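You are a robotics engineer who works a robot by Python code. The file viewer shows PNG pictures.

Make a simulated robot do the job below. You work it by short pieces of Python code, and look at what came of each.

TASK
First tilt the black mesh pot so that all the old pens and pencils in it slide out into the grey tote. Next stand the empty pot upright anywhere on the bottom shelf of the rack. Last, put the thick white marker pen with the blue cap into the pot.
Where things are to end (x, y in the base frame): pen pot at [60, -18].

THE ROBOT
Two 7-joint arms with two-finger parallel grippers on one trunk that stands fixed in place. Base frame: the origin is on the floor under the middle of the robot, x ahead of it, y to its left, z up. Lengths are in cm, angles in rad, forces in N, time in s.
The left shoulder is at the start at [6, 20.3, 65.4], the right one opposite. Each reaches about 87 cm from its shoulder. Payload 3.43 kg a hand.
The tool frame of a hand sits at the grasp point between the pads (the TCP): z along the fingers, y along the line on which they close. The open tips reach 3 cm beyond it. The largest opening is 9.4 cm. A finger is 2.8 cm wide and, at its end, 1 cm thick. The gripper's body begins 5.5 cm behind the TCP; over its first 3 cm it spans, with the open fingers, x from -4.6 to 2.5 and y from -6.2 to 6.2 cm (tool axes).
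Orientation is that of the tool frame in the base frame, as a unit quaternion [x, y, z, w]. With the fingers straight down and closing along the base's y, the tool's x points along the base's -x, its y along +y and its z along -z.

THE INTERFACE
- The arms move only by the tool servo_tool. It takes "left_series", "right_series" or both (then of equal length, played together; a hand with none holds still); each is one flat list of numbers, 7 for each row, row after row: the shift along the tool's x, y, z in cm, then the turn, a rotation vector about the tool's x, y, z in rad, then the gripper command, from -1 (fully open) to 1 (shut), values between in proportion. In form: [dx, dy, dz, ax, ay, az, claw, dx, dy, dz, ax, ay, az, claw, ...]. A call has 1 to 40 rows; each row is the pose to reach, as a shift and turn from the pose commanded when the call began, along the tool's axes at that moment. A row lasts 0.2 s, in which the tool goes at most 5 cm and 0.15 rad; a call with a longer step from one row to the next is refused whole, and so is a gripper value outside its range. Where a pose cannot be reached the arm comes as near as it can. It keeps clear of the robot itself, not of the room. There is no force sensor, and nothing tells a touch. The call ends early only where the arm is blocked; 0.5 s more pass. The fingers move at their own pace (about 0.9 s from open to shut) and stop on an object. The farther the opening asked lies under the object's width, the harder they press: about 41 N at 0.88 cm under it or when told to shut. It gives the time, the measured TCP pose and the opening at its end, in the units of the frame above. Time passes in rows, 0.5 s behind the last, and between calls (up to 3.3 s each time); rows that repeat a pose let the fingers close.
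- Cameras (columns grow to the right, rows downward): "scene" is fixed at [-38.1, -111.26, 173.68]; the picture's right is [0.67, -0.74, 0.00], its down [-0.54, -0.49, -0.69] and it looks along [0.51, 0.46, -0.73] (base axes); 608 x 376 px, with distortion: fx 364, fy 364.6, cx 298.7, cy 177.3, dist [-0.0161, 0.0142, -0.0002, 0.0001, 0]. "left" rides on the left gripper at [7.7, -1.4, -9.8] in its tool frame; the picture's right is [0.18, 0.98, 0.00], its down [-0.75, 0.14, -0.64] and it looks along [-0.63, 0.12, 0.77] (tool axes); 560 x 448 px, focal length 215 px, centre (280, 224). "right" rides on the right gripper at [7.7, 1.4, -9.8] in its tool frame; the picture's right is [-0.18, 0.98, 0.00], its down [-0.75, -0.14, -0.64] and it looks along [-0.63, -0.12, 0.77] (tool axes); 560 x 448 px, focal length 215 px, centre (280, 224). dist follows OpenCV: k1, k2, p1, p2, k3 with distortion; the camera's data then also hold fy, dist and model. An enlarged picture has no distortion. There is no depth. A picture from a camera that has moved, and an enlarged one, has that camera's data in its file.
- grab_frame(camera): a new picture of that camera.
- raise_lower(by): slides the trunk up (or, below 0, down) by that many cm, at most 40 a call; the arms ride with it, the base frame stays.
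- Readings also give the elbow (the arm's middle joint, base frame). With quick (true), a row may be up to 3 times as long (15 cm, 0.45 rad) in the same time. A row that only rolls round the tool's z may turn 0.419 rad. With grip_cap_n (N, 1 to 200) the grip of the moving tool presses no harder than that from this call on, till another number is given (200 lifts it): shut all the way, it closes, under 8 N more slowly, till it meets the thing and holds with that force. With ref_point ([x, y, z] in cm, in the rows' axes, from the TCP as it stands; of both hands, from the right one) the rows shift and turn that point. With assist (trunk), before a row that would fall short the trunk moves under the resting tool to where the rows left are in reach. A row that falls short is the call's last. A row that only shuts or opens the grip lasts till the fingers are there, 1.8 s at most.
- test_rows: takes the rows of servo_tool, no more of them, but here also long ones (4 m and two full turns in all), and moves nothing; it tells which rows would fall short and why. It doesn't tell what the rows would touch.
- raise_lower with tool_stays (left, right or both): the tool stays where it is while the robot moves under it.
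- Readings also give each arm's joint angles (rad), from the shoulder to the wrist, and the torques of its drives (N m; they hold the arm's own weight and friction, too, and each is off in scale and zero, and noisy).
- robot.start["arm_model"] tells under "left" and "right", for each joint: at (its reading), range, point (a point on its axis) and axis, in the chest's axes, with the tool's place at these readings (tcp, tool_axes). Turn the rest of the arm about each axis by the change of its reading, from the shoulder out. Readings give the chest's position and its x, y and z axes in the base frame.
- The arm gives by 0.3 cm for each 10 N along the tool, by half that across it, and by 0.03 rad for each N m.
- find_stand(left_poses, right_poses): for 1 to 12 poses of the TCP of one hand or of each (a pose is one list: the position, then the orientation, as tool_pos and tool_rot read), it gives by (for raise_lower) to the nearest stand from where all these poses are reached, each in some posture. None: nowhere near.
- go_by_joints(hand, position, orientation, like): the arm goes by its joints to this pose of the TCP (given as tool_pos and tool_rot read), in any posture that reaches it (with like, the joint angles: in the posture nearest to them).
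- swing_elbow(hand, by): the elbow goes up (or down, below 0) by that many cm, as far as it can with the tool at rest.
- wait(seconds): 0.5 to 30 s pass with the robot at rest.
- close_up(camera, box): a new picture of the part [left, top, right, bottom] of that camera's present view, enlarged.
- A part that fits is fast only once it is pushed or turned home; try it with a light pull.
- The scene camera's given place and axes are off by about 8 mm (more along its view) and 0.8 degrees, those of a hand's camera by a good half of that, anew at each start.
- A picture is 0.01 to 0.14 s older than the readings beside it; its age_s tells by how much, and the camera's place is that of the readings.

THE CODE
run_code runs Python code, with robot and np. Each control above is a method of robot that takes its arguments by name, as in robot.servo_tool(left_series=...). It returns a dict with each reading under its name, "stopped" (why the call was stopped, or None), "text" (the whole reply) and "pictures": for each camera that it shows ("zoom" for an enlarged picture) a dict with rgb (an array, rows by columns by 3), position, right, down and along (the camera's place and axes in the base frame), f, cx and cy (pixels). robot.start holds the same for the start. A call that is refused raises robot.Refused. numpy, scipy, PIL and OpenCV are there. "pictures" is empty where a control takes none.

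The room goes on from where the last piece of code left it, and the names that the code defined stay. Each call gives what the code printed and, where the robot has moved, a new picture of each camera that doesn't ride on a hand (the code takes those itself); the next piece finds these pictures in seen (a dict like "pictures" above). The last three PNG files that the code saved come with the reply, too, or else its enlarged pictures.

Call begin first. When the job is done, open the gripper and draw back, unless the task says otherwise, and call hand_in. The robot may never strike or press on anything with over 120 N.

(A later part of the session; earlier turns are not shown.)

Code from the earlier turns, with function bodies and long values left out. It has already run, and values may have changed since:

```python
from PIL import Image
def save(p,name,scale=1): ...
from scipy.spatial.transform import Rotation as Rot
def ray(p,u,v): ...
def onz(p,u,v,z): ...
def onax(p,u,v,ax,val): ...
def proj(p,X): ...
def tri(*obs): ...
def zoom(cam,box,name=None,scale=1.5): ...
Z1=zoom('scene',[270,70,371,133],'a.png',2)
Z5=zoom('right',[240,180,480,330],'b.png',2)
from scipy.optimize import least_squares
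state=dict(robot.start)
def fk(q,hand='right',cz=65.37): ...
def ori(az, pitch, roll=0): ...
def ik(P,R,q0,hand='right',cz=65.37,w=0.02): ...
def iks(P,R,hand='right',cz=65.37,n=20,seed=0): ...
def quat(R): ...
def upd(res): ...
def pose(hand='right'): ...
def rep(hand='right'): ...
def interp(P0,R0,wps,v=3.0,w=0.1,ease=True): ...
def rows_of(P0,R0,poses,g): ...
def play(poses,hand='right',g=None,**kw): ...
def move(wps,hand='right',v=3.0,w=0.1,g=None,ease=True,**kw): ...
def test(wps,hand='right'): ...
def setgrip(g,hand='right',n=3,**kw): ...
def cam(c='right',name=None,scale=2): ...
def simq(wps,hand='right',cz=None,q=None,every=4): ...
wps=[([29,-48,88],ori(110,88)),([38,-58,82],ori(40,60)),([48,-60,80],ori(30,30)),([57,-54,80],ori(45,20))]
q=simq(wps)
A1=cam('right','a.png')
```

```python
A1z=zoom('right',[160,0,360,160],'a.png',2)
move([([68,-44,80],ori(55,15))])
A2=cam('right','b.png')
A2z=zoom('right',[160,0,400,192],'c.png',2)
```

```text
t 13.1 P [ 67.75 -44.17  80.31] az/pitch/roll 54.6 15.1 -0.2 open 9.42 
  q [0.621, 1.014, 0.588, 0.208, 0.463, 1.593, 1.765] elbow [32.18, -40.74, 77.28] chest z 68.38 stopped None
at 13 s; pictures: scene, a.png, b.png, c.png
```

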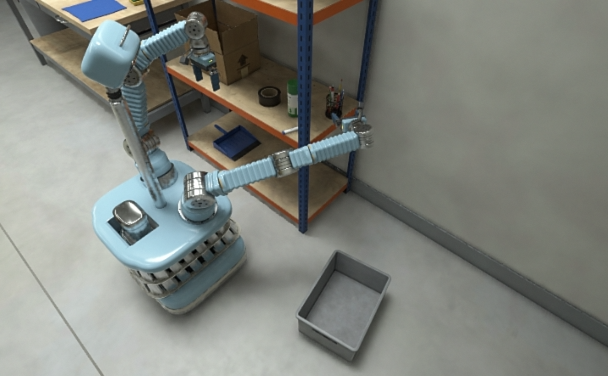

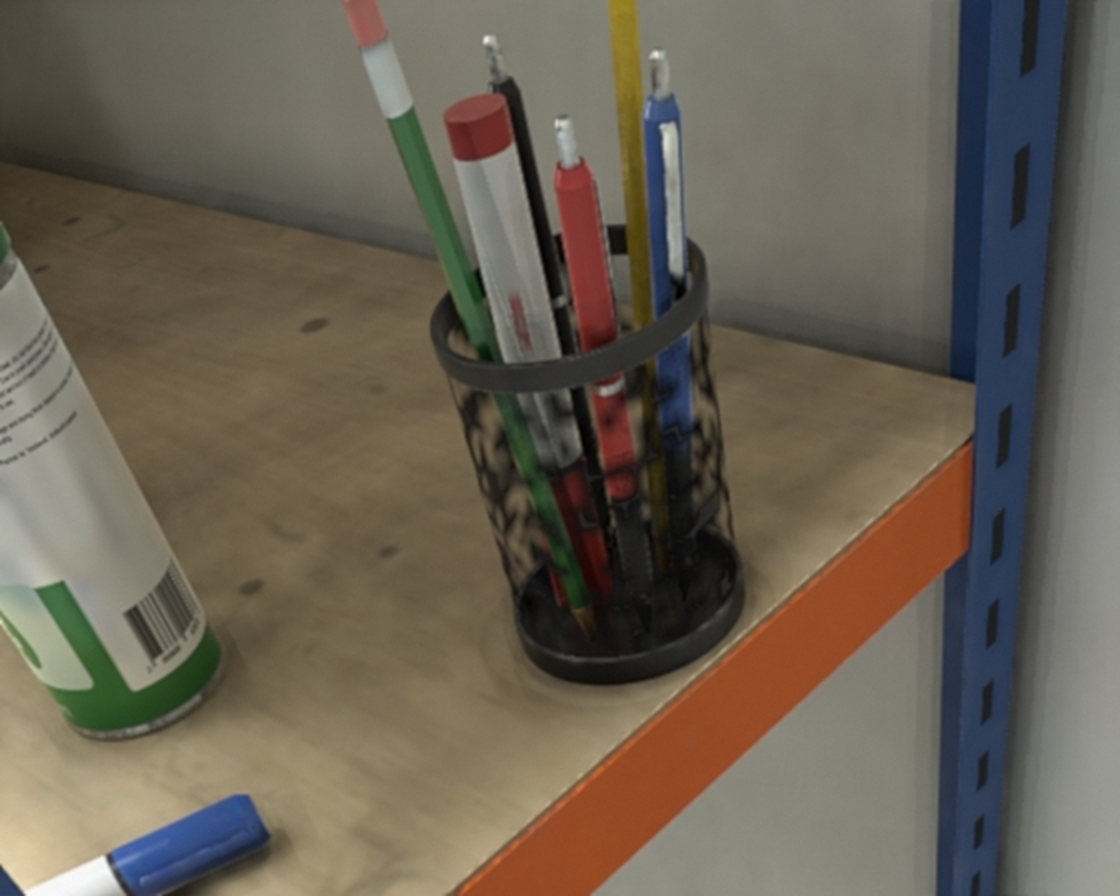

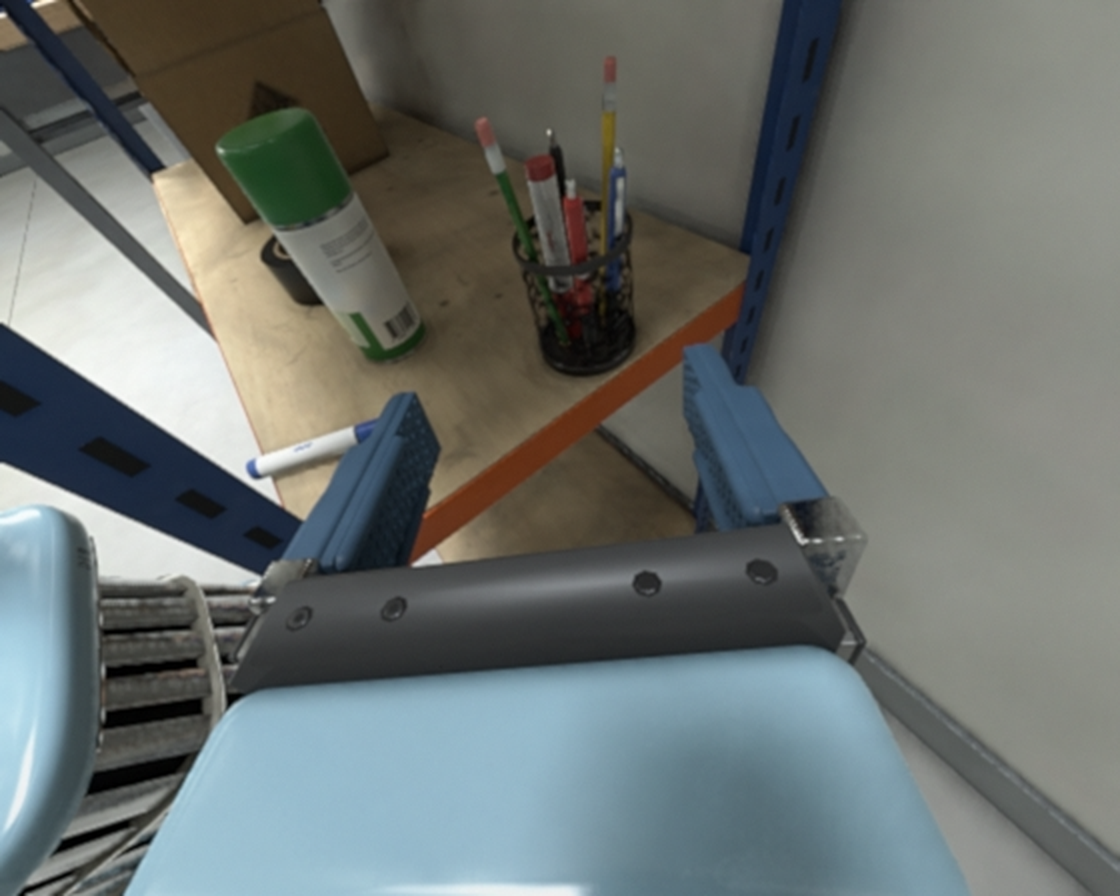

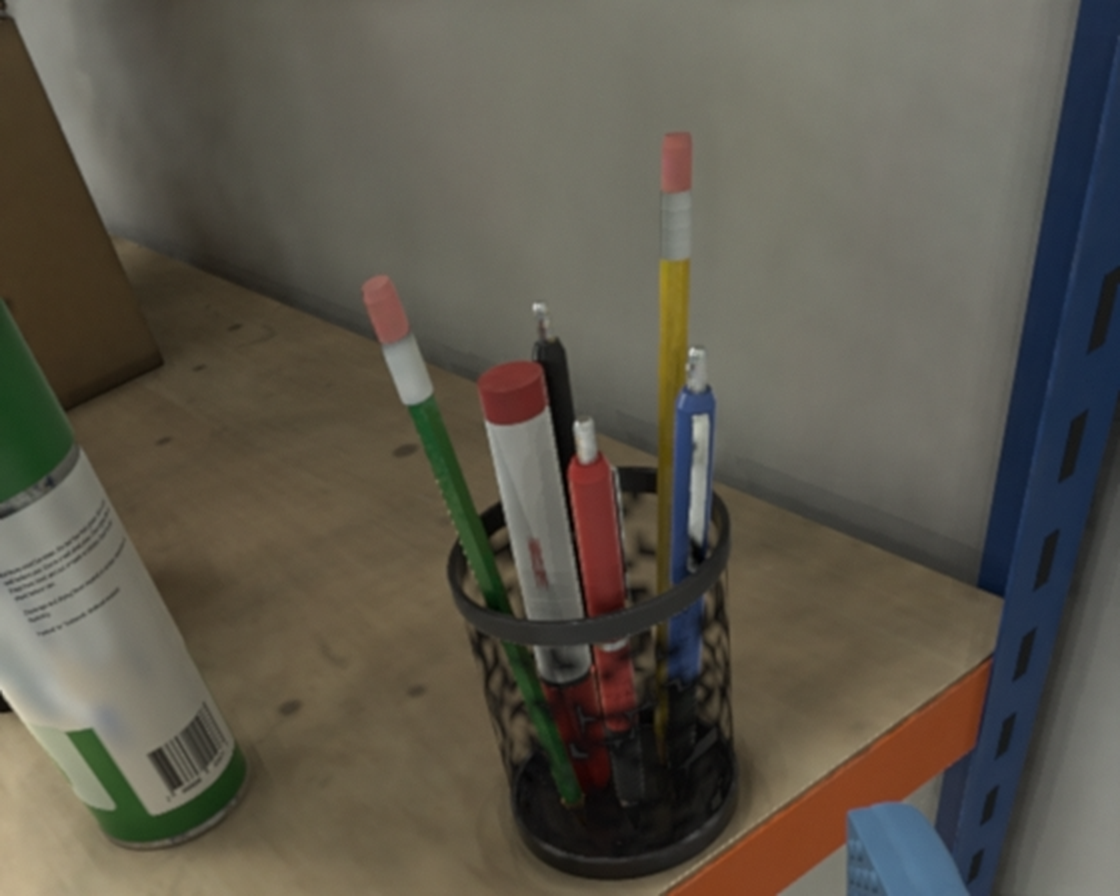

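```python
def T2(*o): return tri(*[(p,u/2,v/2) for p,u,v in o])
for nm,a,b,c in [('k1',(314,325),(404,451),(531,186)),('k2',(251,587),(289,708),(514,437)),('k3',(388,552),(416,691),(658,343)),
  ('black',(490,38),(540,306),(756,181)),('red',(563,118),(583,421),(829,280)),('blue',(659,53),(697,349),(882,235)),('marker',(476,108),(511,378),(752,226))]:
    print(nm,T2((A1z,*a),(A2z,*b)),T2((A1z,*a),(A2z,*b),(Z1,*c)))
print('green',T2((A2z,378,283),(Z1,723,204)),'yellow',T2((A2z,678,137),(Z1,862,110)))
print('marker cap end', T2((A1z,257,818),(Z5,345,510)), 'butt', T2((A2,251,469),(Z5,427,350)))
def circ_res(p,pts,c,r):
    th=np.linspace(0,2*np.pi,720)
    X=np.c_[c[0]+r*np.cos(th),c[1]+r*np.sin(th),np.full(720,c[2])]
    d=X-p['position']; zz=d@p['along']
    uv=np.c_[p['cx']+p['f']*(d@p['right'])/zz,p['cy']+p['f']*(d@p['down'])/zz]*2
    return [np.min(np.linalg.norm(uv-np.array(q),axis=1)) for q in pts]
top={0:[(431,322),(447,294),(620,226),(690,240),(708,275),(540,362),(640,333)],1:[(448,568),(458,540),(490,509),(640,467),(712,485),(730,520),(560,622),(660,598)]}
bot={0:[(530,662),(600,684),(690,663),(738,617)],1:[(530,848),(605,877),(690,856),(730,815)]}
Ps=[A1z,A2z]
def f(x):
    r=[]
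    for i,p in enumerate(Ps):
        r+=circ_res(p,top[i],[x[0],x[1],x[2]],x[4])+circ_res(p,bot[i],[x[0],x[1],x[3]],x[4])
    return r
s=least_squares(f,[78,-29,78,68,4],diff_step=1e-3);print(s.x,np.round(s.fun,1))
```

```text
k1 (array([88.9 ,  0.48, 66.54]), [0.15, 0.15]) (array([ 83.25, -11.21,  72.14]), [1.54, 0.06, 1.58])
k2 (array([ 73.9 , -13.36,  66.18]), [0.13, 0.13]) (array([ 71.63, -20.81,  70.91]), [1.3, 0.38, 0.94])
k3 (array([ 78.26, -16.7 ,  66.01]), [0.15, 0.15]) (array([ 75.  , -24.81,  72.72]), [2.52, 0.7, 3.17])
black (array([ 80.98, -26.23,  80.35]), [0.13, 0.13]) (array([ 82.58, -24.11,  79.64]), [0.22, 0.24, 0.1])
red (array([ 77.86, -31.87,  80.25]), [0.15, 0.15]) (array([ 79.01, -30.45,  79.67]), [0.21, 0.24, 0.13])
blue (array([ 81.68, -31.38,  80.11]), [0.19, 0.19]) (array([ 83.11, -29.88,  79.47]), [0.23, 0.25, 0.08])
marker (array([ 78.93, -27.55,  79.77]), [0.14, 0.14]) (array([ 80.43, -25.54,  79.08]), [0.2, 0.34, 0.27])
green (array([ 76.34, -27.1 ,  82.82]), [0.16, 0.16]) yellow (array([ 85.44, -26.71,  82.58]), [0.1, 0.1])
marker cap end (array([ 65.21, -26.25,  67.84]), [0.53, 0.53]) butt (array([ 53.55, -21.13,  68.13]), [0.22, 0.22])
[ 80.51 -27.46  75.01  65.31   4.08] [ 6.3  4.8  1.4  3.7 10.9  4.6  0.7  1.2  1.2  2.6  3.5  6.1  3.9  1.1
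  2.2  1.   4.7  2.5  3.4  4.8  0.3  3.1  6.2]
at 13 s; pictures: none, as the robot has not moved
```

```python
from PIL import ImageDraw
P,R=pose()
A2f=zoom('right',[170,150,410,342],None)
im=Image.fromarray(A2f['rgb']).resize((1120,896),Image.LANCZOS); d=ImageDraw.Draw(im)
for sy in (-1,1):
    pts=[(1.4,4.71*sy,0),(1.4,4.71*sy,3),(-1.4,4.71*sy,3),(-1.4,4.71*sy,0)]
    uv=[tuple(2*proj(A2f,P+R@np.array(x))) for x in pts]; d.line(uv,fill='yellow',width=1)
im.save('a.png')
print(R.T@(A2['position']-P), R.T@A2['along'],R.T@A2['right'])
# post edges: vertical planes
def vplane(p,a,b):
    o,d1=ray(p,a[0],a[1]);_,d2=ray(p,b[0],b[1]);n=np.cross(d1,d2);n/=np.linalg.norm(n);return o,n
# ray azimuths of post edges
for nm,p,pts in [('A2',A2,[(2/2,324/2),(300/2,518/2),(2/2,463/2),(262/2,570/2)]),('A1',A1,[(88/2,2/2),(392/2,395/2),(2/2,103/2),(365/2,437/2)]),('Z5',Z5,[(183/2,100/2),(184/2,530/2),(233/2,100/2),(265/2,530/2)])]:
    for u,v in pts:
        o,dd=ray(p,u,v); print(nm,o[:2],np.degrees(np.arctan2(dd[1],dd[0])).round(1), 'x@y=-33',onax(p,u,v,1,-33),'y@x=55',onax(p,u,v,0,55))
print('edge',onz(A2z,985/2,662/2,66.2),onz(A2z,670/2,893/2,66.2),onz(A1z,450/2,893/2,66.2),onz(A2,155/2,185/2,66.2),onz(A2,280/2,500/2,66.2))
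```

```text
[ 7.79  1.22 -9.88] [-0.63 -0.12  0.77] [-0.18  0.98  0.  ]
A2 [ 64.37 -50.98] 111.9 x@y=-33 [ 57.16 -33.    85.33] y@x=55 [ 55.   -27.62  83.81]
A2 [ 64.37 -50.98] 112.0 x@y=-33 [ 57.12 -33.    72.7 ] y@x=55 [ 55.   -27.75  67.53]
A2 [ 64.37 -50.98] 121.2 x@y=-33 [ 53.5  -33.    82.09] y@x=55 [ 55.   -35.48  83.24]
A2 [ 64.37 -50.98] 120.5 x@y=-33 [ 53.79 -33.    71.12] y@x=55 [ 55.   -35.05  73.32]
A1 [ 53.46 -59.41] 80.7 x@y=-33 [ 57.77 -33.    88.28] y@x=55 [ 55.   -49.98  89.81]
A1 [ 53.46 -59.41] 82.4 x@y=-33 [ 56.99 -33.    66.36] y@x=55 [ 55.   -47.89  80.06]
A1 [ 53.46 -59.41] 90.2 x@y=-33 [ 53.38 -33.    87.14] y@x=55 [  55.   -554.28  156.57]
A1 [ 53.46 -59.41] 90.3 x@y=-33 [ 53.32 -33.    65.01] y@x=55 [  55.   -347.75  370.7 ]
Z5 [ 18.09 -26.68] -10.7 x@y=-33 [ 51.59 -33.    42.19] y@x=55 [ 55.   -33.64  35.77]
Z5 [ 18.09 -26.68] -10.6 x@y=-33 [ 51.75 -33.    79.  ] y@x=55 [ 55.   -33.61  76.48]
Z5 [ 18.09 -26.68] -4.8 x@y=-33 [ 92.99 -33.   -32.98] y@x=55 [ 55.   -29.79  37.09]
Z5 [ 18.09 -26.68] -5.0 x@y=-33 [ 90.73 -33.    49.75] y@x=55 [ 55.   -29.89  77.01]
edge [ 92.95 -32.8   66.2 ] [ 77.79 -32.8   66.2 ] [ 66.67 -33.06  66.2 ] [53.66 66.21 66.2 ] [ 53.68 -23.72  66.2 ]
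at 13 s; pictures: a.png
```

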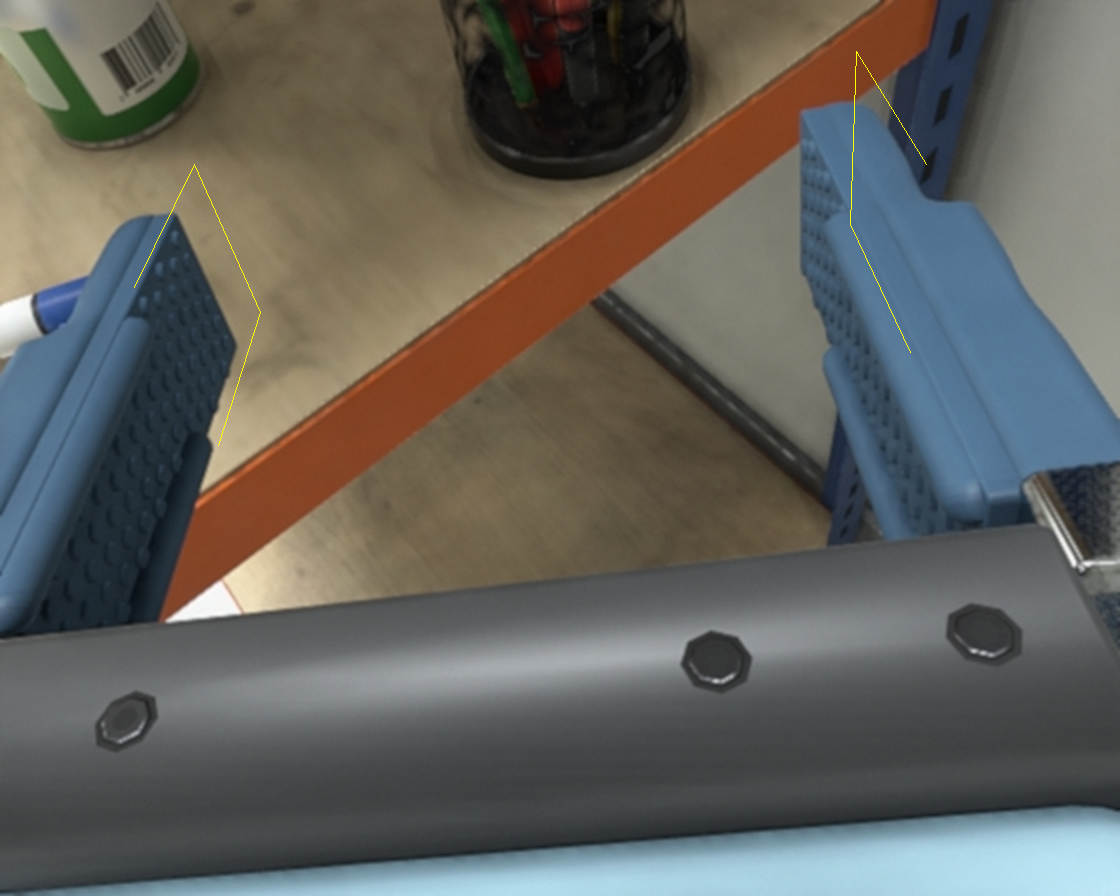

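```python
def cor(p,x):
    C=np.column_stack([p['right'],p['down'],p['along']]); q=dict(p)
    q['position']=np.array(p['position'])+C@x[:3]
    C2=C@Rot.from_rotvec(x[3:6]).as_matrix()
    q['right'],q['down'],q['along']=C2[:,0],C2[:,1],C2[:,2]
    return q
# nominal mount from the picture and fresh readings
res=robot.grab_frame(camera='right'); print([k for k in res.keys()])
upd(robot.wait(seconds=0.5)); rep(); P,R=pose(); pp=cam('right')
print(R.T@(pp['position']-P),[np.round(R.T@pp[k],4).tolist() for k in('right','down','along')])
MC=np.column_stack([R.T@pp[k] for k in('right','down','along')]); MP=np.array([7.7,1.4,-9.8])
def toolcam(p):
    q=dict(p); return q
def tool_of(p,base=None):
    b=base or p
    C=np.column_stack([b['right'],b['down'],b['along']]); R=C@MC.T
    return np.array(b['position'])-R@MP,R
Pf,Rf=tool_of(A2)
fing=[((1.4,-4.71,3),(175,215)),((-1.4,-4.71,3),(236,348)),((1.4,4.71,3),(801,113)),((-1.4,4.71,3),(802,270))]
tracks=[[(A1z,*a),(A2z,*b)] for a,b in [((314,325),(404,451)),((251,587),(289,708)),((388,552),(416,691)),((490,38),(540,306)),((563,118),(583,421)),((659,53),(697,349)),((476,108),(511,378))]]
tracks+=[[(A1z,257,818),(Z5,345,510)],[(A2,251,469),(Z5,427,350),(A1,271,354)]]
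def resid(x):
    r=list(x[:3]/0.3)+list(x[3:6]/0.005)
    for X,uv in fing:
        X=np.array(X)*[x[6]/1.4,1,1]+[0,0,x[7]]
        r+=list((2*proj(cor(A2f,x),Pf+Rf@X)-uv)/4)
    r+=[(x[6]-1.35)/0.1,x[7]/0.15]
    for t in tracks:
        ob=[(cor(p,x),u/2,v/2) for p,u,v in t]; X,_=tri(*ob)
        for p,u,v in ob: r+=list((proj(p,X)-[u,v])/p['f']/0.003)
    return np.array(r)
s=least_squares(resid,np.r_[np.zeros(6),1.35,0]); XC=s.x; print(np.round(XC,4).tolist(),np.round(s.fun,1))
def C(p): return cor(p,XC)
for t in tracks: print(tri(*[(C(p),u/2,v/2) for p,u,v in t]))
Ps=[C(A1z),C(A2z)]
s=least_squares(f,[80,-28,76,66,4],diff_step=1e-3);print(s.x,np.round(s.fun,1))
```

```text
['stopped', 'text', 'taken', 'pictures']
t 13.6 P [ 67.75 -44.12  80.29] az/pitch/roll 54.7 14.7 -0.1 open 9.42 
  q [0.623, 1.018, 0.592, 0.209, 0.466, 1.592, 1.761] elbow [32.28, -40.99, 77.32] chest z 68.38 stopped None
[ 7.77  1.4  -9.68] [[-0.1833, 0.983, 0.0003], [-0.7528, -0.1402, -0.6432], [-0.6323, -0.1182, 0.7657]]
[0.443, -0.4125, -0.897, 0.0048, -0.0048, -0.0114, 1.3544, -0.2015] [ 1.5 -1.4 -3.   1.  -1.  -2.3 -0.3 -0.9  0.  -0.5  0.4  0.3  0.  -0.3
  0.  -1.3 -0.3 -0.3  0.3  0.3 -0.2 -0.2  0.3  0.2 -0.4 -0.2  0.4  0.3
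 -0.3 -0.3  0.3  0.4 -0.5 -0.4  0.6  0.5 -0.9 -0.5  1.1  0.7 -0.4 -0.4
  0.4  0.4  0.   0.3  0.1  0.2  0.1  0.2  0.2  0.2 -0.   0.1]
(array([89.17,  1.16, 67.49]), [0.06, 0.06])
(array([ 74.05, -13.26,  67.11]), [0.04, 0.04])
(array([ 78.46, -16.63,  66.98]), [0.06, 0.06])
(array([ 81.4 , -26.01,  81.33]), [0.03, 0.03])
(array([ 78.17, -31.94,  81.25]), [0.05, 0.05])
(array([ 81.93, -31.49,  81.18]), [0.09, 0.09])
(array([ 79.28, -27.44,  80.74]), [0.04, 0.04])
(array([ 65.38, -25.56,  67.67]), [0.04, 0.04])
(array([ 53.1 , -20.47,  67.88]), [0.02, 0.03, 0.01])
[ 80.69 -27.64  76.1   66.43   4.09] [2.4 1.  1.  2.5 6.5 5.4 1.9 0.1 1.4 1.1 0.6 3.2 0.8 1.3 2.6 0.4 2.5 0.2
 0.6 2.8 0.8 1.  3.7]
at 14 s; pictures: scene
```

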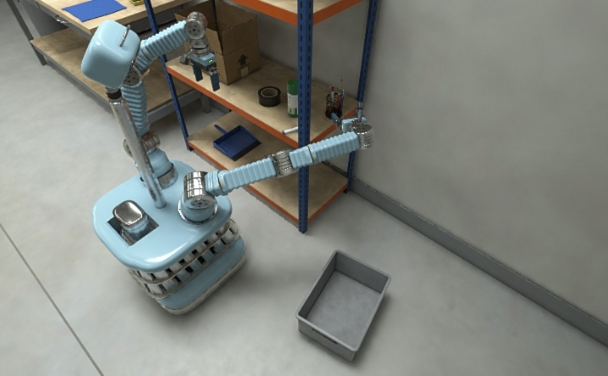

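```python
Zs=zoom('scene',[250,100,390,190],'a.png',2)
q=np.array(state['right_joint angles']); Pq,Rq,pts=fk(q,cz=state['chest position'][2]); print(Pq,pose()[0],pts)
im=Image.open('a.png'); d=ImageDraw.Draw(im)
uv=[tuple(2*proj(Zs,x)) for x in list(pts[2:])+[Pq]]; d.line(uv,fill='yellow'); im.save('a.png')
for x in pts[3:]: print(2*Zs['f']/((x-Zs['position'])@Zs['along']),'px/cm')
def postd(pts,P):
    out=[]
    for a,b in ((pts[3],pts[4]),(pts[4],pts[5]),(pts[5],P)):
        X=a+np.linspace(0,1,30)[:,None]*(b-a)
        dx=np.maximum(np.maximum(53.4-X[:,0],X[:,0]-57.3),0);dy=np.maximum(np.maximum(-33.6-X[:,1],X[:,1]+29.7),0)
        out.append(np.hypot(dx,dy).min())
    return np.array(out)
POT=np.array([80.6,-27.7])
for az in (40,45,48,51):
  for pt in (10,15,22):
    h=np.array([np.cos(np.radians(az)),np.sin(np.radians(az))])
    for q3 in (0.6,1.3):
        q0=q.copy(); q0[2]=q3; q0[3]=0.7; q0[4]=0.46-(q3-0.6)
        G=np.r_[POT-0.6*h,72]
        qq,e=ik(G,ori(az,pt),q0,cz=68.4,w=0.1); Pq,_,pts=fk(qq,cz=68.4)
        print(az,pt,qq,'e%.2f'%e,pts[3],pts[5],postd(pts,Pq))
```

```text
[ 67.65 -44.04  80.77] [ 67.75 -44.12  80.29] [[  6.04 -14.83  53.3 ]
 [  6.03 -20.37  68.51]
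 [ 13.13 -27.03  71.85]
 [ 32.21 -40.98  77.47]
 [ 38.59 -48.52  81.8 ]
 [ 56.18 -60.22  85.97]
 [ 60.1  -54.7   84.2 ]]
22.121507967033764 px/cm
22.672743827988306 px/cm
22.57609518726481 px/cm
21.643816984199308 px/cm
40 10 [0.56 1.   0.7  0.9  0.57 0.65 1.52] e0.00 [ 33.01 -39.26  78.84] [ 64.67 -41.06  75.57] [12.89  7.72 10.49]
40 10 [ 0.7   1.18  1.24  0.9  -0.22  0.61  1.91] e0.00 [ 32.85 -41.49  73.56] [ 64.67 -41.06  75.57] [14.32  8.34 10.49]
40 15 [0.51 0.97 0.6  0.86 0.51 0.69 1.64] e0.00 [ 33.31 -38.11  80.  ] [ 64.97 -40.81  77.31] [12.09  7.22 10.53]
40 15 [ 0.66  1.14  1.16  0.86 -0.26  0.66  2.  ] e0.00 [ 33.15 -40.64  75.17] [ 64.97 -40.81  77.31] [13.66  7.99 10.53]
40 22 [0.42 0.96 0.48 0.78 0.4  0.76 1.8 ] e0.00 [ 33.96 -36.34  80.99] [ 65.58 -40.3   79.69] [10.79  6.12 10.65]
40 22 [ 0.59  1.1   1.08  0.78 -0.33  0.75  2.11] e0.00 [ 33.84 -39.04  76.81] [ 65.58 -40.3   79.69] [12.37  7.27 10.65]
45 10 [0.52 1.06 0.66 0.74 0.54 0.83 1.56] e0.00 [ 34.37 -37.95  77.37] [ 65.9  -42.4   75.57] [11.75  8.18 12.3 ]
45 10 [ 0.64  1.23  1.27  0.74 -0.22  0.79  1.86] e0.00 [ 34.24 -39.79  72.77] [ 65.9  -42.4   75.57] [13.05  9.07 12.3 ]
45 15 [0.47 1.04 0.58 0.69 0.47 0.86 1.66] e0.00 [ 34.72 -36.94  78.18] [ 66.17 -42.12  77.31] [10.99  7.51 12.3 ]
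45 15 [ 0.6   1.19  1.2   0.69 -0.27  0.84  1.93] e0.00 [ 34.61 -38.89  74.09] [ 66.17 -42.12  77.31] [12.35  8.63 12.3 ]
45 22 [0.4  1.04 0.48 0.59 0.37 0.94 1.8 ] e0.00 [ 35.51 -35.18  78.65] [ 66.73 -41.56  79.69] [ 9.62  6.27 12.34]
45 22 [ 0.53  1.16  1.13  0.59 -0.35  0.94  2.02] e0.00 [ 35.45 -37.    75.47] [ 66.73 -41.56  79.69] [10.86  7.54 12.34]
48 10 [0.48 1.11 0.63 0.61 0.51 0.94 1.59] e0.00 [ 35.45 -36.76  76.06] [ 66.69 -43.15  75.57] [10.76  8.02 13.36]
48 10 [ 0.59  1.25  1.28  0.61 -0.23  0.92  1.83] e0.00 [ 35.35 -38.14  72.43] [ 66.69 -43.15  75.57] [11.85  8.97 13.36]
48 15 [0.43 1.1  0.57 0.54 0.44 0.99 1.68] e0.00 [ 35.88 -35.69  76.57] [ 66.95 -42.86  77.31] [ 9.95  7.27 13.37]
48 15 [ 0.54  1.23  1.22  0.54 -0.28  0.97  1.89] e0.00 [ 35.82 -37.05  73.57] [ 66.95 -42.86  77.31] [11.02  8.29 13.37]
48 22 [0.35 1.13 0.48 0.38 0.34 1.09 1.82] e0.00 [ 37.04 -33.43  76.19] [ 67.48 -42.27  79.69] [ 8.25  5.67 13.37]
48 22 [ 0.44  1.22  1.15  0.38 -0.36  1.09  1.96] e0.00 [ 37.03 -34.23  74.69] [ 67.48 -42.27  79.69] [ 9.    6.57 13.37]
51 10 [0.42 1.2  0.61 0.38 0.48 1.1  1.64] e0.00 [ 37.1  -34.44  73.77] [ 67.51 -43.85  75.57] [ 9.03  7.1  14.39]
51 10 [ 0.49  1.29  1.28  0.38 -0.24  1.09  1.78] e0.00 [ 37.06 -35.01  72.19] [ 67.51 -43.85  75.57] [ 9.69  7.76 14.39]
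51 15 [0.35 1.23 0.51 0.22 0.45 1.19 1.74] e0.10 [ 38.04 -32.41  73.11] [ 67.65 -43.5   77.29] [ 7.64  5.68 14.27]
51 15 [ 0.4   1.29  1.23  0.22 -0.29  1.19  1.82] e0.10 [ 38.04 -32.43  73.09] [ 67.65 -43.5   77.29] [ 8.06  6.2  14.27]
51 22 [0.29 1.19 0.12 0.22 0.69 1.23 1.78] e0.61 [ 38.02 -31.95  74.28] [ 67.6  -42.64  79.54] [ 6.93  4.5  13.7 ]
51 22 [ 0.37  1.25  1.16  0.22 -0.36  1.21  1.9 ] e0.61 [ 38.02 -31.95  74.26] [ 67.6  -42.64  79.54] [ 7.73  5.55 13.7 ]
at 14 s; pictures: a.png
```

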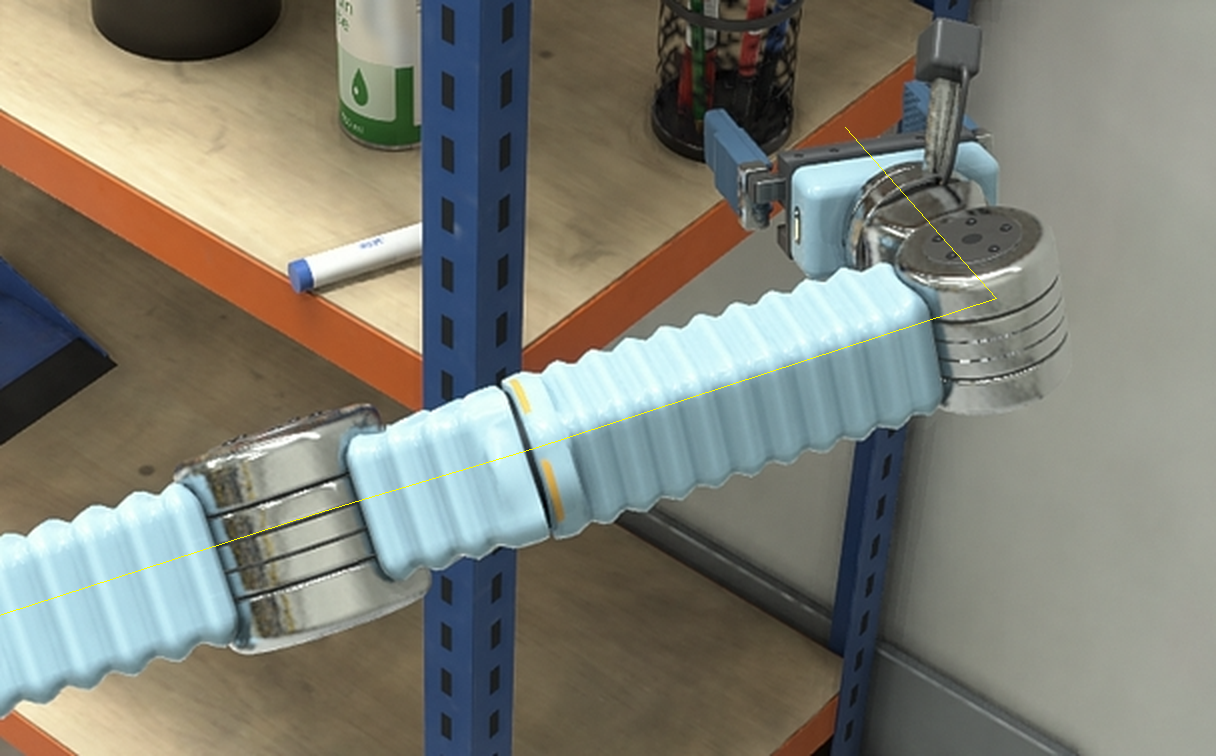

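```python
AZ,PT=43,14
h=np.array([np.cos(np.radians(AZ)),np.sin(np.radians(AZ)),0]); RG=ori(AZ,PT)
G=np.r_[POT,72.3]-0.5*h
move([(G-13*h+[0,0,2],RG),(G-9*h,RG)],v=2)
upd(robot.wait(seconds=0.5)); rep()
def clear():
    q=np.array(state['right_joint angles']); Pq,Rq,pts=fk(q,cz=state['chest position'][2]); print('post dist',postd(pts,Pq))
clear()
A3=cam('right','a.png'); A3z=zoom('right',[130,40,430,280],'b.png',2)
```

```text
t 15.9 P [ 73.64 -33.99  72.05] az/pitch/roll 43.2 14.3 0.1 open 9.42 
  q [0.731, 0.831, 0.668, 1.091, 0.613, 0.784, 1.478] elbow [27.81, -43.13, 82.56] chest z 68.34 stopped None
t 16.4 P [ 73.62 -33.98  72.06] az/pitch/roll 43.1 14.3 0.1 open 9.42 
  q [0.733, 0.829, 0.668, 1.093, 0.613, 0.784, 1.478] elbow [27.81, -43.13, 82.56] chest z 68.34 stopped None
post dist [20.04 13.7  11.36]
at 16 s; pictures: scene, a.png, b.png
```

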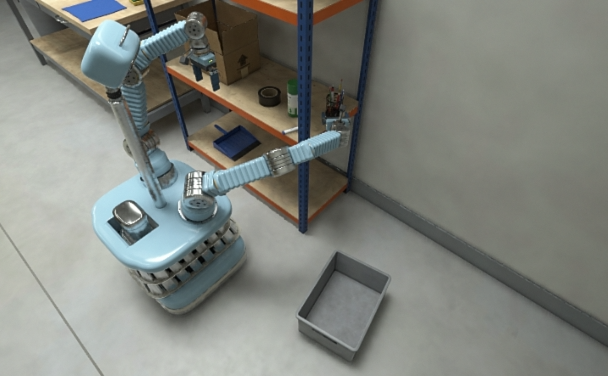

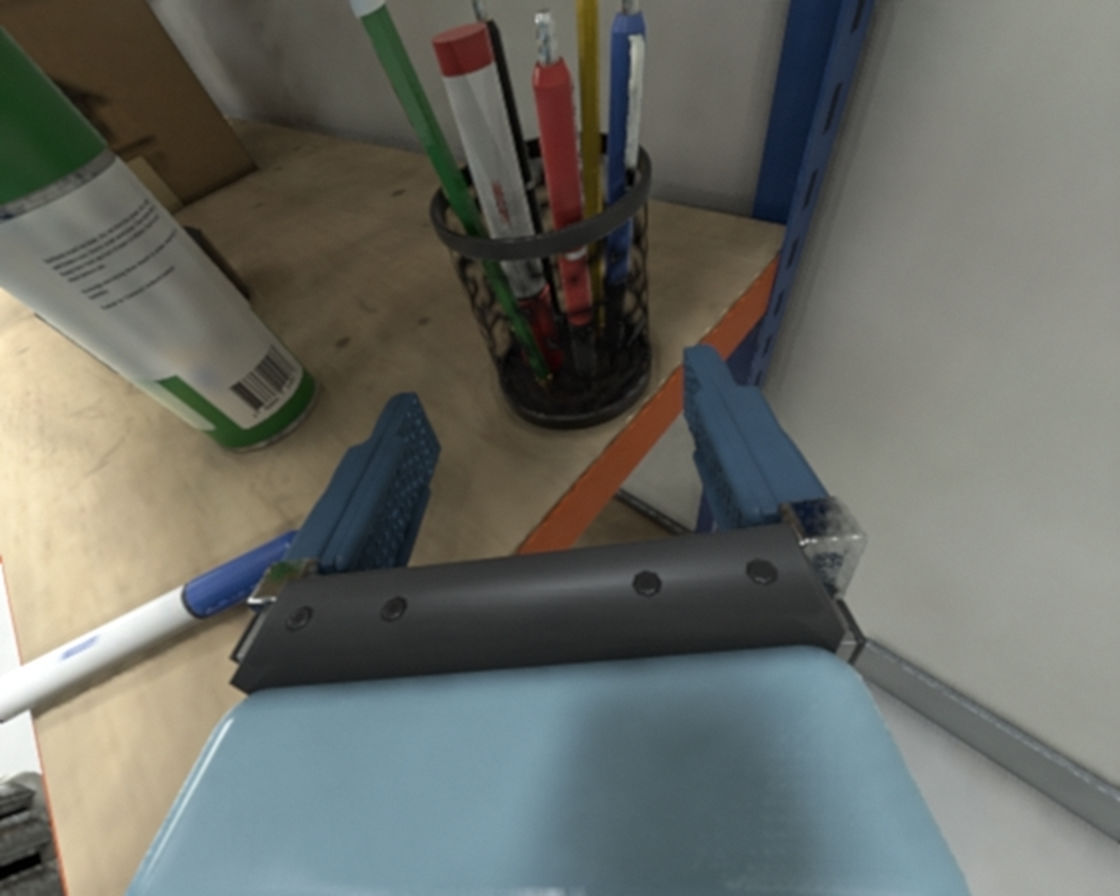

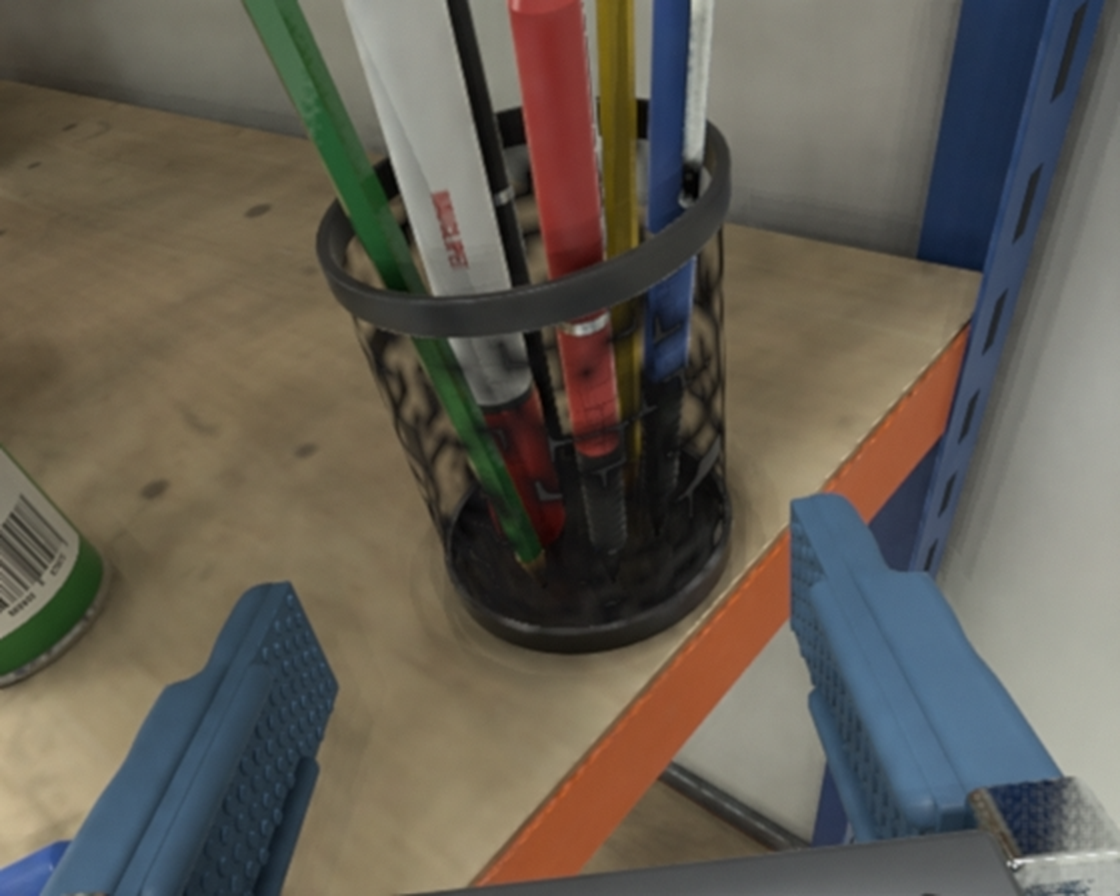

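```python
tracks[0].append((A3z,257,210)); tracks[1].append((A3z,153,489)); tracks[2].append((A3z,305,450))
tracks[4].append((A3,542,12)); tracks[6].append((A3,461,37))
s=least_squares(resid,XC); XC=s.x; print(np.round(XC,4).tolist(),np.round(s.fun,1))
for t in tracks: print(tri(*[(C(p),u/2,v/2) for p,u,v in t]))
top[2]=[(316,240),(332,203),(380,162),(510,109),(645,98),(715,124),(730,160),(460,303),(560,283),(660,243)]
bot[2]=[(470,614),(520,645),(575,654),(640,640),(700,604)]
Ps=[C(A1z),C(A2z),C(A3z)]
s=least_squares(f,[80,-28,76,66,4],diff_step=1e-3);print(s.x,np.round(s.fun,1))
px=s.x
def f3(x):
    p=C(A3z); return circ_res(p,top[2],[x[0],x[1],x[2]],px[4])+circ_res(p,bot[2],[x[0],x[1],x[3]],px[4])
s3=least_squares(f3,px[:4],diff_step=1e-3);print(s3.x,np.round(s3.fun,1))
Pt,Rt=tool_of(A3); print(Pt,pose()[0])
for c in (px,s3.x): print('pot in tool',Rt.T@(np.r_[c[:2],72]-Pt))
```

```text
[0.3497, -0.5886, -0.8722, -0.0005, 0.0003, -0.0112, 1.3673, -0.0704] [ 1.2 -2.  -2.9 -0.1  0.1 -2.2  0.1 -0.7  0.4 -0.3  0.4  0.7 -0.2  0.1
  0.2 -0.5 -0.4 -0.2  1.   0.4 -0.9 -0.2 -0.5 -0.2  1.  -0.  -0.7  0.5
 -0.5 -0.4  1.   0.2 -0.6  0.4 -0.7 -0.8  0.8  0.9 -1.1 -0.1  1.4  0.6
  0.1 -1.2 -1.4 -0.8  1.6  1.  -0.9  0.5  1.8  0.6 -1.6 -2.4 -0.1 -1.1
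 -0.3 -0.6  0.5 -0.3 -0.5 -0.6 -0.6 -0.8]
(array([89.89,  2.11, 66.68]), [0.06, 0.16, 0.1])
(array([ 74.42, -12.67,  66.52]), [0.07, 0.13, 0.07])
(array([ 78.8 , -16.24,  66.5 ]), [0.08, 0.12, 0.06])
(array([ 81.66, -25.73,  81.1 ]), [0.08, 0.08])
(array([ 78.64, -31.38,  80.92]), [0.1, 0.1, 0.02])
(array([ 82.34, -31.09,  80.92]), [0.13, 0.13])
(array([ 80.  , -26.53,  80.23]), [0.09, 0.14, 0.08])
(array([ 65.6 , -25.41,  67.53]), [0.12, 0.12])
(array([ 53.23, -20.37,  67.74]), [0.05, 0.11, 0.09])
[ 80.69 -27.81  76.06  66.37   4.07] [2.9 3.4 2.3 0.2 5.9 3.8 1.1 0.6 1.1 1.1 0.9 4.7 2.9 0.8 0.9 0.7 4.3 3.6
 4.7 1.8 2.1 4.  5.5 0.1 0.6 1.3 1.  1.3 3.3 3.1 0.5 2.3 1.2 0.4 0.1 1.9
 1.1 2.8]
[ 80.75 -27.8   76.03  66.23] [2.2 1.2 0.3 0.6 1.3 2.6 2.  0.3 2.3 0.6 1.  0.7 0.4 1.  1. ]
[ 73.4  -33.97  72.06] [ 73.62 -33.98  72.06]
pot in tool [2.29 0.48 9.25]
pot in tool [2.31 0.5  9.31]
at 16 s; pictures: none, as the robot has not moved
```

```python
rt=np.array([h[1],-h[0],0])
P,R=pose()
move([(P+0.45*rt+1.0*h,RG),(P+0.45*rt+5*h,RG)],v=1.2)
upd(robot.wait(seconds=0.5)); rep(); clear()
A4z=zoom('right',[130,60,430,300],'b.png',2)
def drawpot(p,c,z0,z1,r,name,zs=()):
    im=Image.fromarray(p['rgb']).resize((p['rgb'].shape[1]*2,p['rgb'].shape[0]*2),Image.LANCZOS); d=ImageDraw.Draw(im)
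    for z in (z0,z1)+tuple(zs):
        for t in np.linspace(0,2*np.pi,72):
            u,v=2*proj(p,[c[0]+r*np.cos(t),c[1]+r*np.sin(t),z]); d.ellipse([u-1,v-1,u+1,v+1],fill='yellow')
    im.save(name)
drawpot(C(A4z),[80.75,-27.8],66.25,76.03,4.07,'b.png')
Pt,Rt=tool_of(A4z);print(Rt.T@(np.r_[80.75,-27.8,72]-Pt))
```

```text
t 18.1 P [ 77.65 -31.03  72.2 ] az/pitch/roll 43.3 13.9 0.1 open 9.42 
  q [0.586, 0.932, 0.609, 0.901, 0.569, 0.798, 1.557] elbow [31.69, -40.24, 80.74] chest z 68.34 stopped None
t 18.6 P [ 77.67 -31.02  72.19] az/pitch/roll 43.2 13.8 0.2 open 9.42 
  q [0.586, 0.932, 0.611, 0.901, 0.569, 0.796, 1.557] elbow [31.69, -40.24, 80.74] chest z 68.34 stopped None
post dist [15.18 10.5  11.98]
[ 0.86 -0.33  4.48]
at 19 s; pictures: scene, b.png
```

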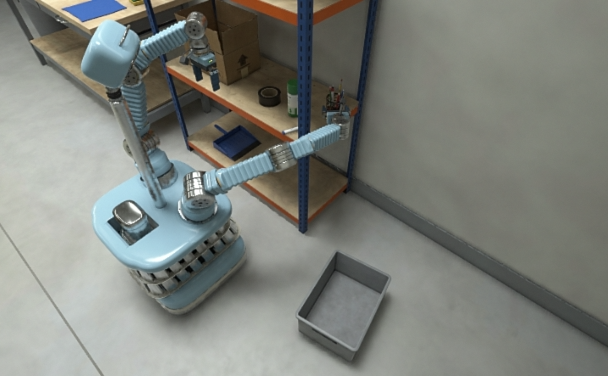

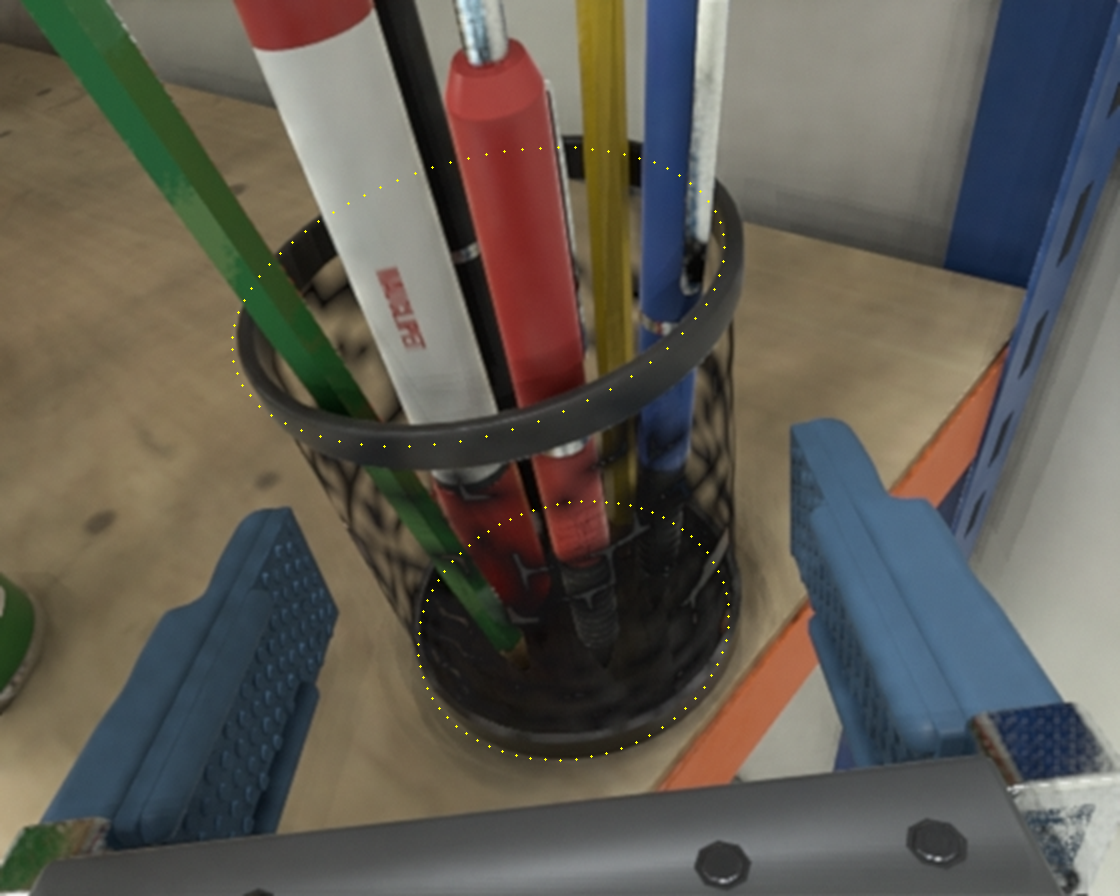

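```python
P,R=pose()
move([(P-0.15*rt+3.9*h,RG)],v=1.0)
upd(robot.wait(seconds=0.5)); rep(); clear()
A5z=zoom('right',[130,60,430,300],'b.png',2)
drawpot(C(A5z),[80.75,-27.8],66.25,76.03,4.07,'b.png')
Pt,Rt=tool_of(A5z);print(Rt.T@(np.r_[80.75,-27.8,72]-Pt))
zoom('scene',[280,75,381,150],'a.png',2);
```

```text
t 20.3 P [ 80.26 -28.43  71.95] az/pitch/roll 42.6 13.9 -0.3 open 9.42 
  q [0.485, 1.002, 0.571, 0.778, 0.543, 0.785, 1.607] elbow [34.04, -37.33, 79.15] chest z 68.34 stopped None
t 20.8 P [ 80.32 -28.33  71.98] az/pitch/roll 42.8 13.8 -0.3 open 9.42 
  q [0.482, 1.002, 0.569, 0.775, 0.543, 0.787, 1.609] elbow [34.02, -37.16, 78.84] chest z 68.34 stopped None
post dist [11.56  7.51 11.58]
[-0.07 -0.05  0.68]
at 21 s; pictures: scene, b.png, a.png
```

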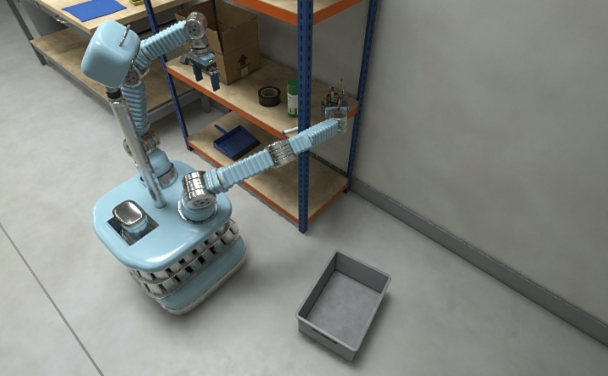

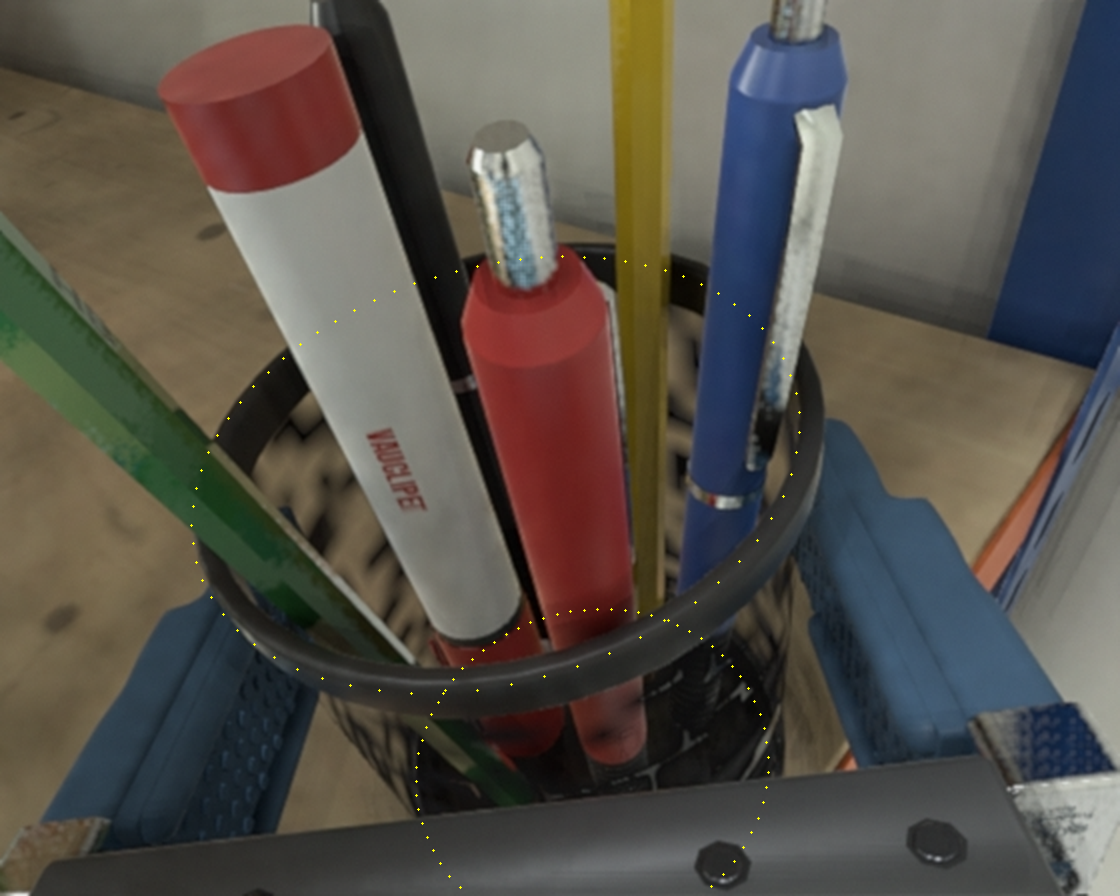

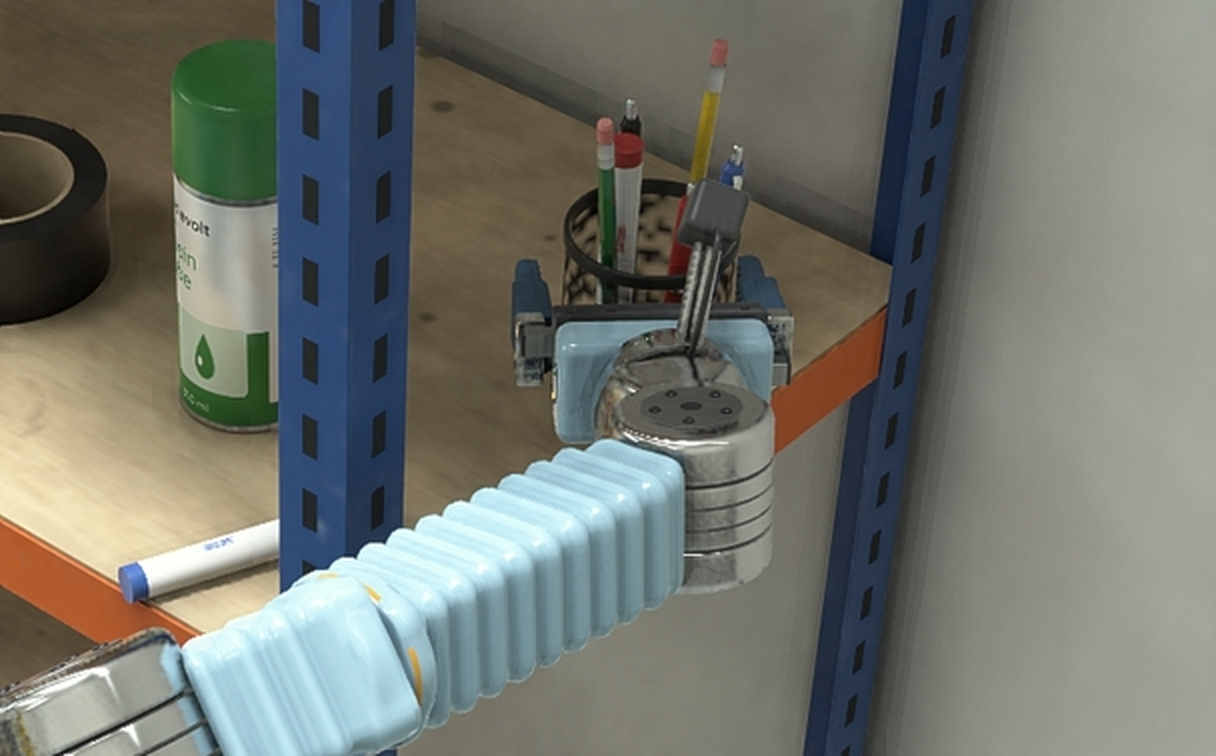

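```python
P,R=pose()
move([(P+0.15*rt,R)])
setgrip(1.0,n=6,grip_cap_n=22)
upd(robot.wait(seconds=0.5)); rep()
PGR,RGR=pose()
B0=cam('right','a.png')
move([(PGR+[0,0,2.5]-0.8*h,RGR)],v=0.8); clear()
B1=cam('right','b.png')
```

```text
t 21.3 P [ 80.29 -28.47  72.03] az/pitch/roll 42.6 13.7 -0.3 open 9.42 
  q [0.482, 1.005, 0.567, 0.766, 0.541, 0.792, 1.611] elbow [34.02, -37.16, 78.84] chest z 68.34 stopped None
t 23.3 P [ 80.53 -28.41  72.05] az/pitch/roll 42.8 14.0 -0.1 open 8.18 
  q [0.475, 1.007, 0.559, 0.754, 0.536, 0.799, 1.623] elbow [34.43, -37.27, 78.82] chest z 68.34 stopped None
t 23.8 P [ 80.53 -28.41  72.05] az/pitch/roll 42.8 14.0 -0.1 open 8.18 
  q [0.475, 1.007, 0.559, 0.754, 0.536, 0.799, 1.623] elbow [34.43, -37.27, 78.82] chest z 68.34 stopped None
t 25.1 P [ 79.96 -29.03  74.62] az/pitch/roll 42.7 14.3 -0.1 open 8.3 
  q [0.461, 0.972, 0.539, 0.726, 0.527, 0.838, 1.676] elbow [33.68, -37.02, 80.47] chest z 68.35 stopped None
post dist [11.83  7.84 11.95]
at 25 s; pictures: scene, a.png, b.png
```

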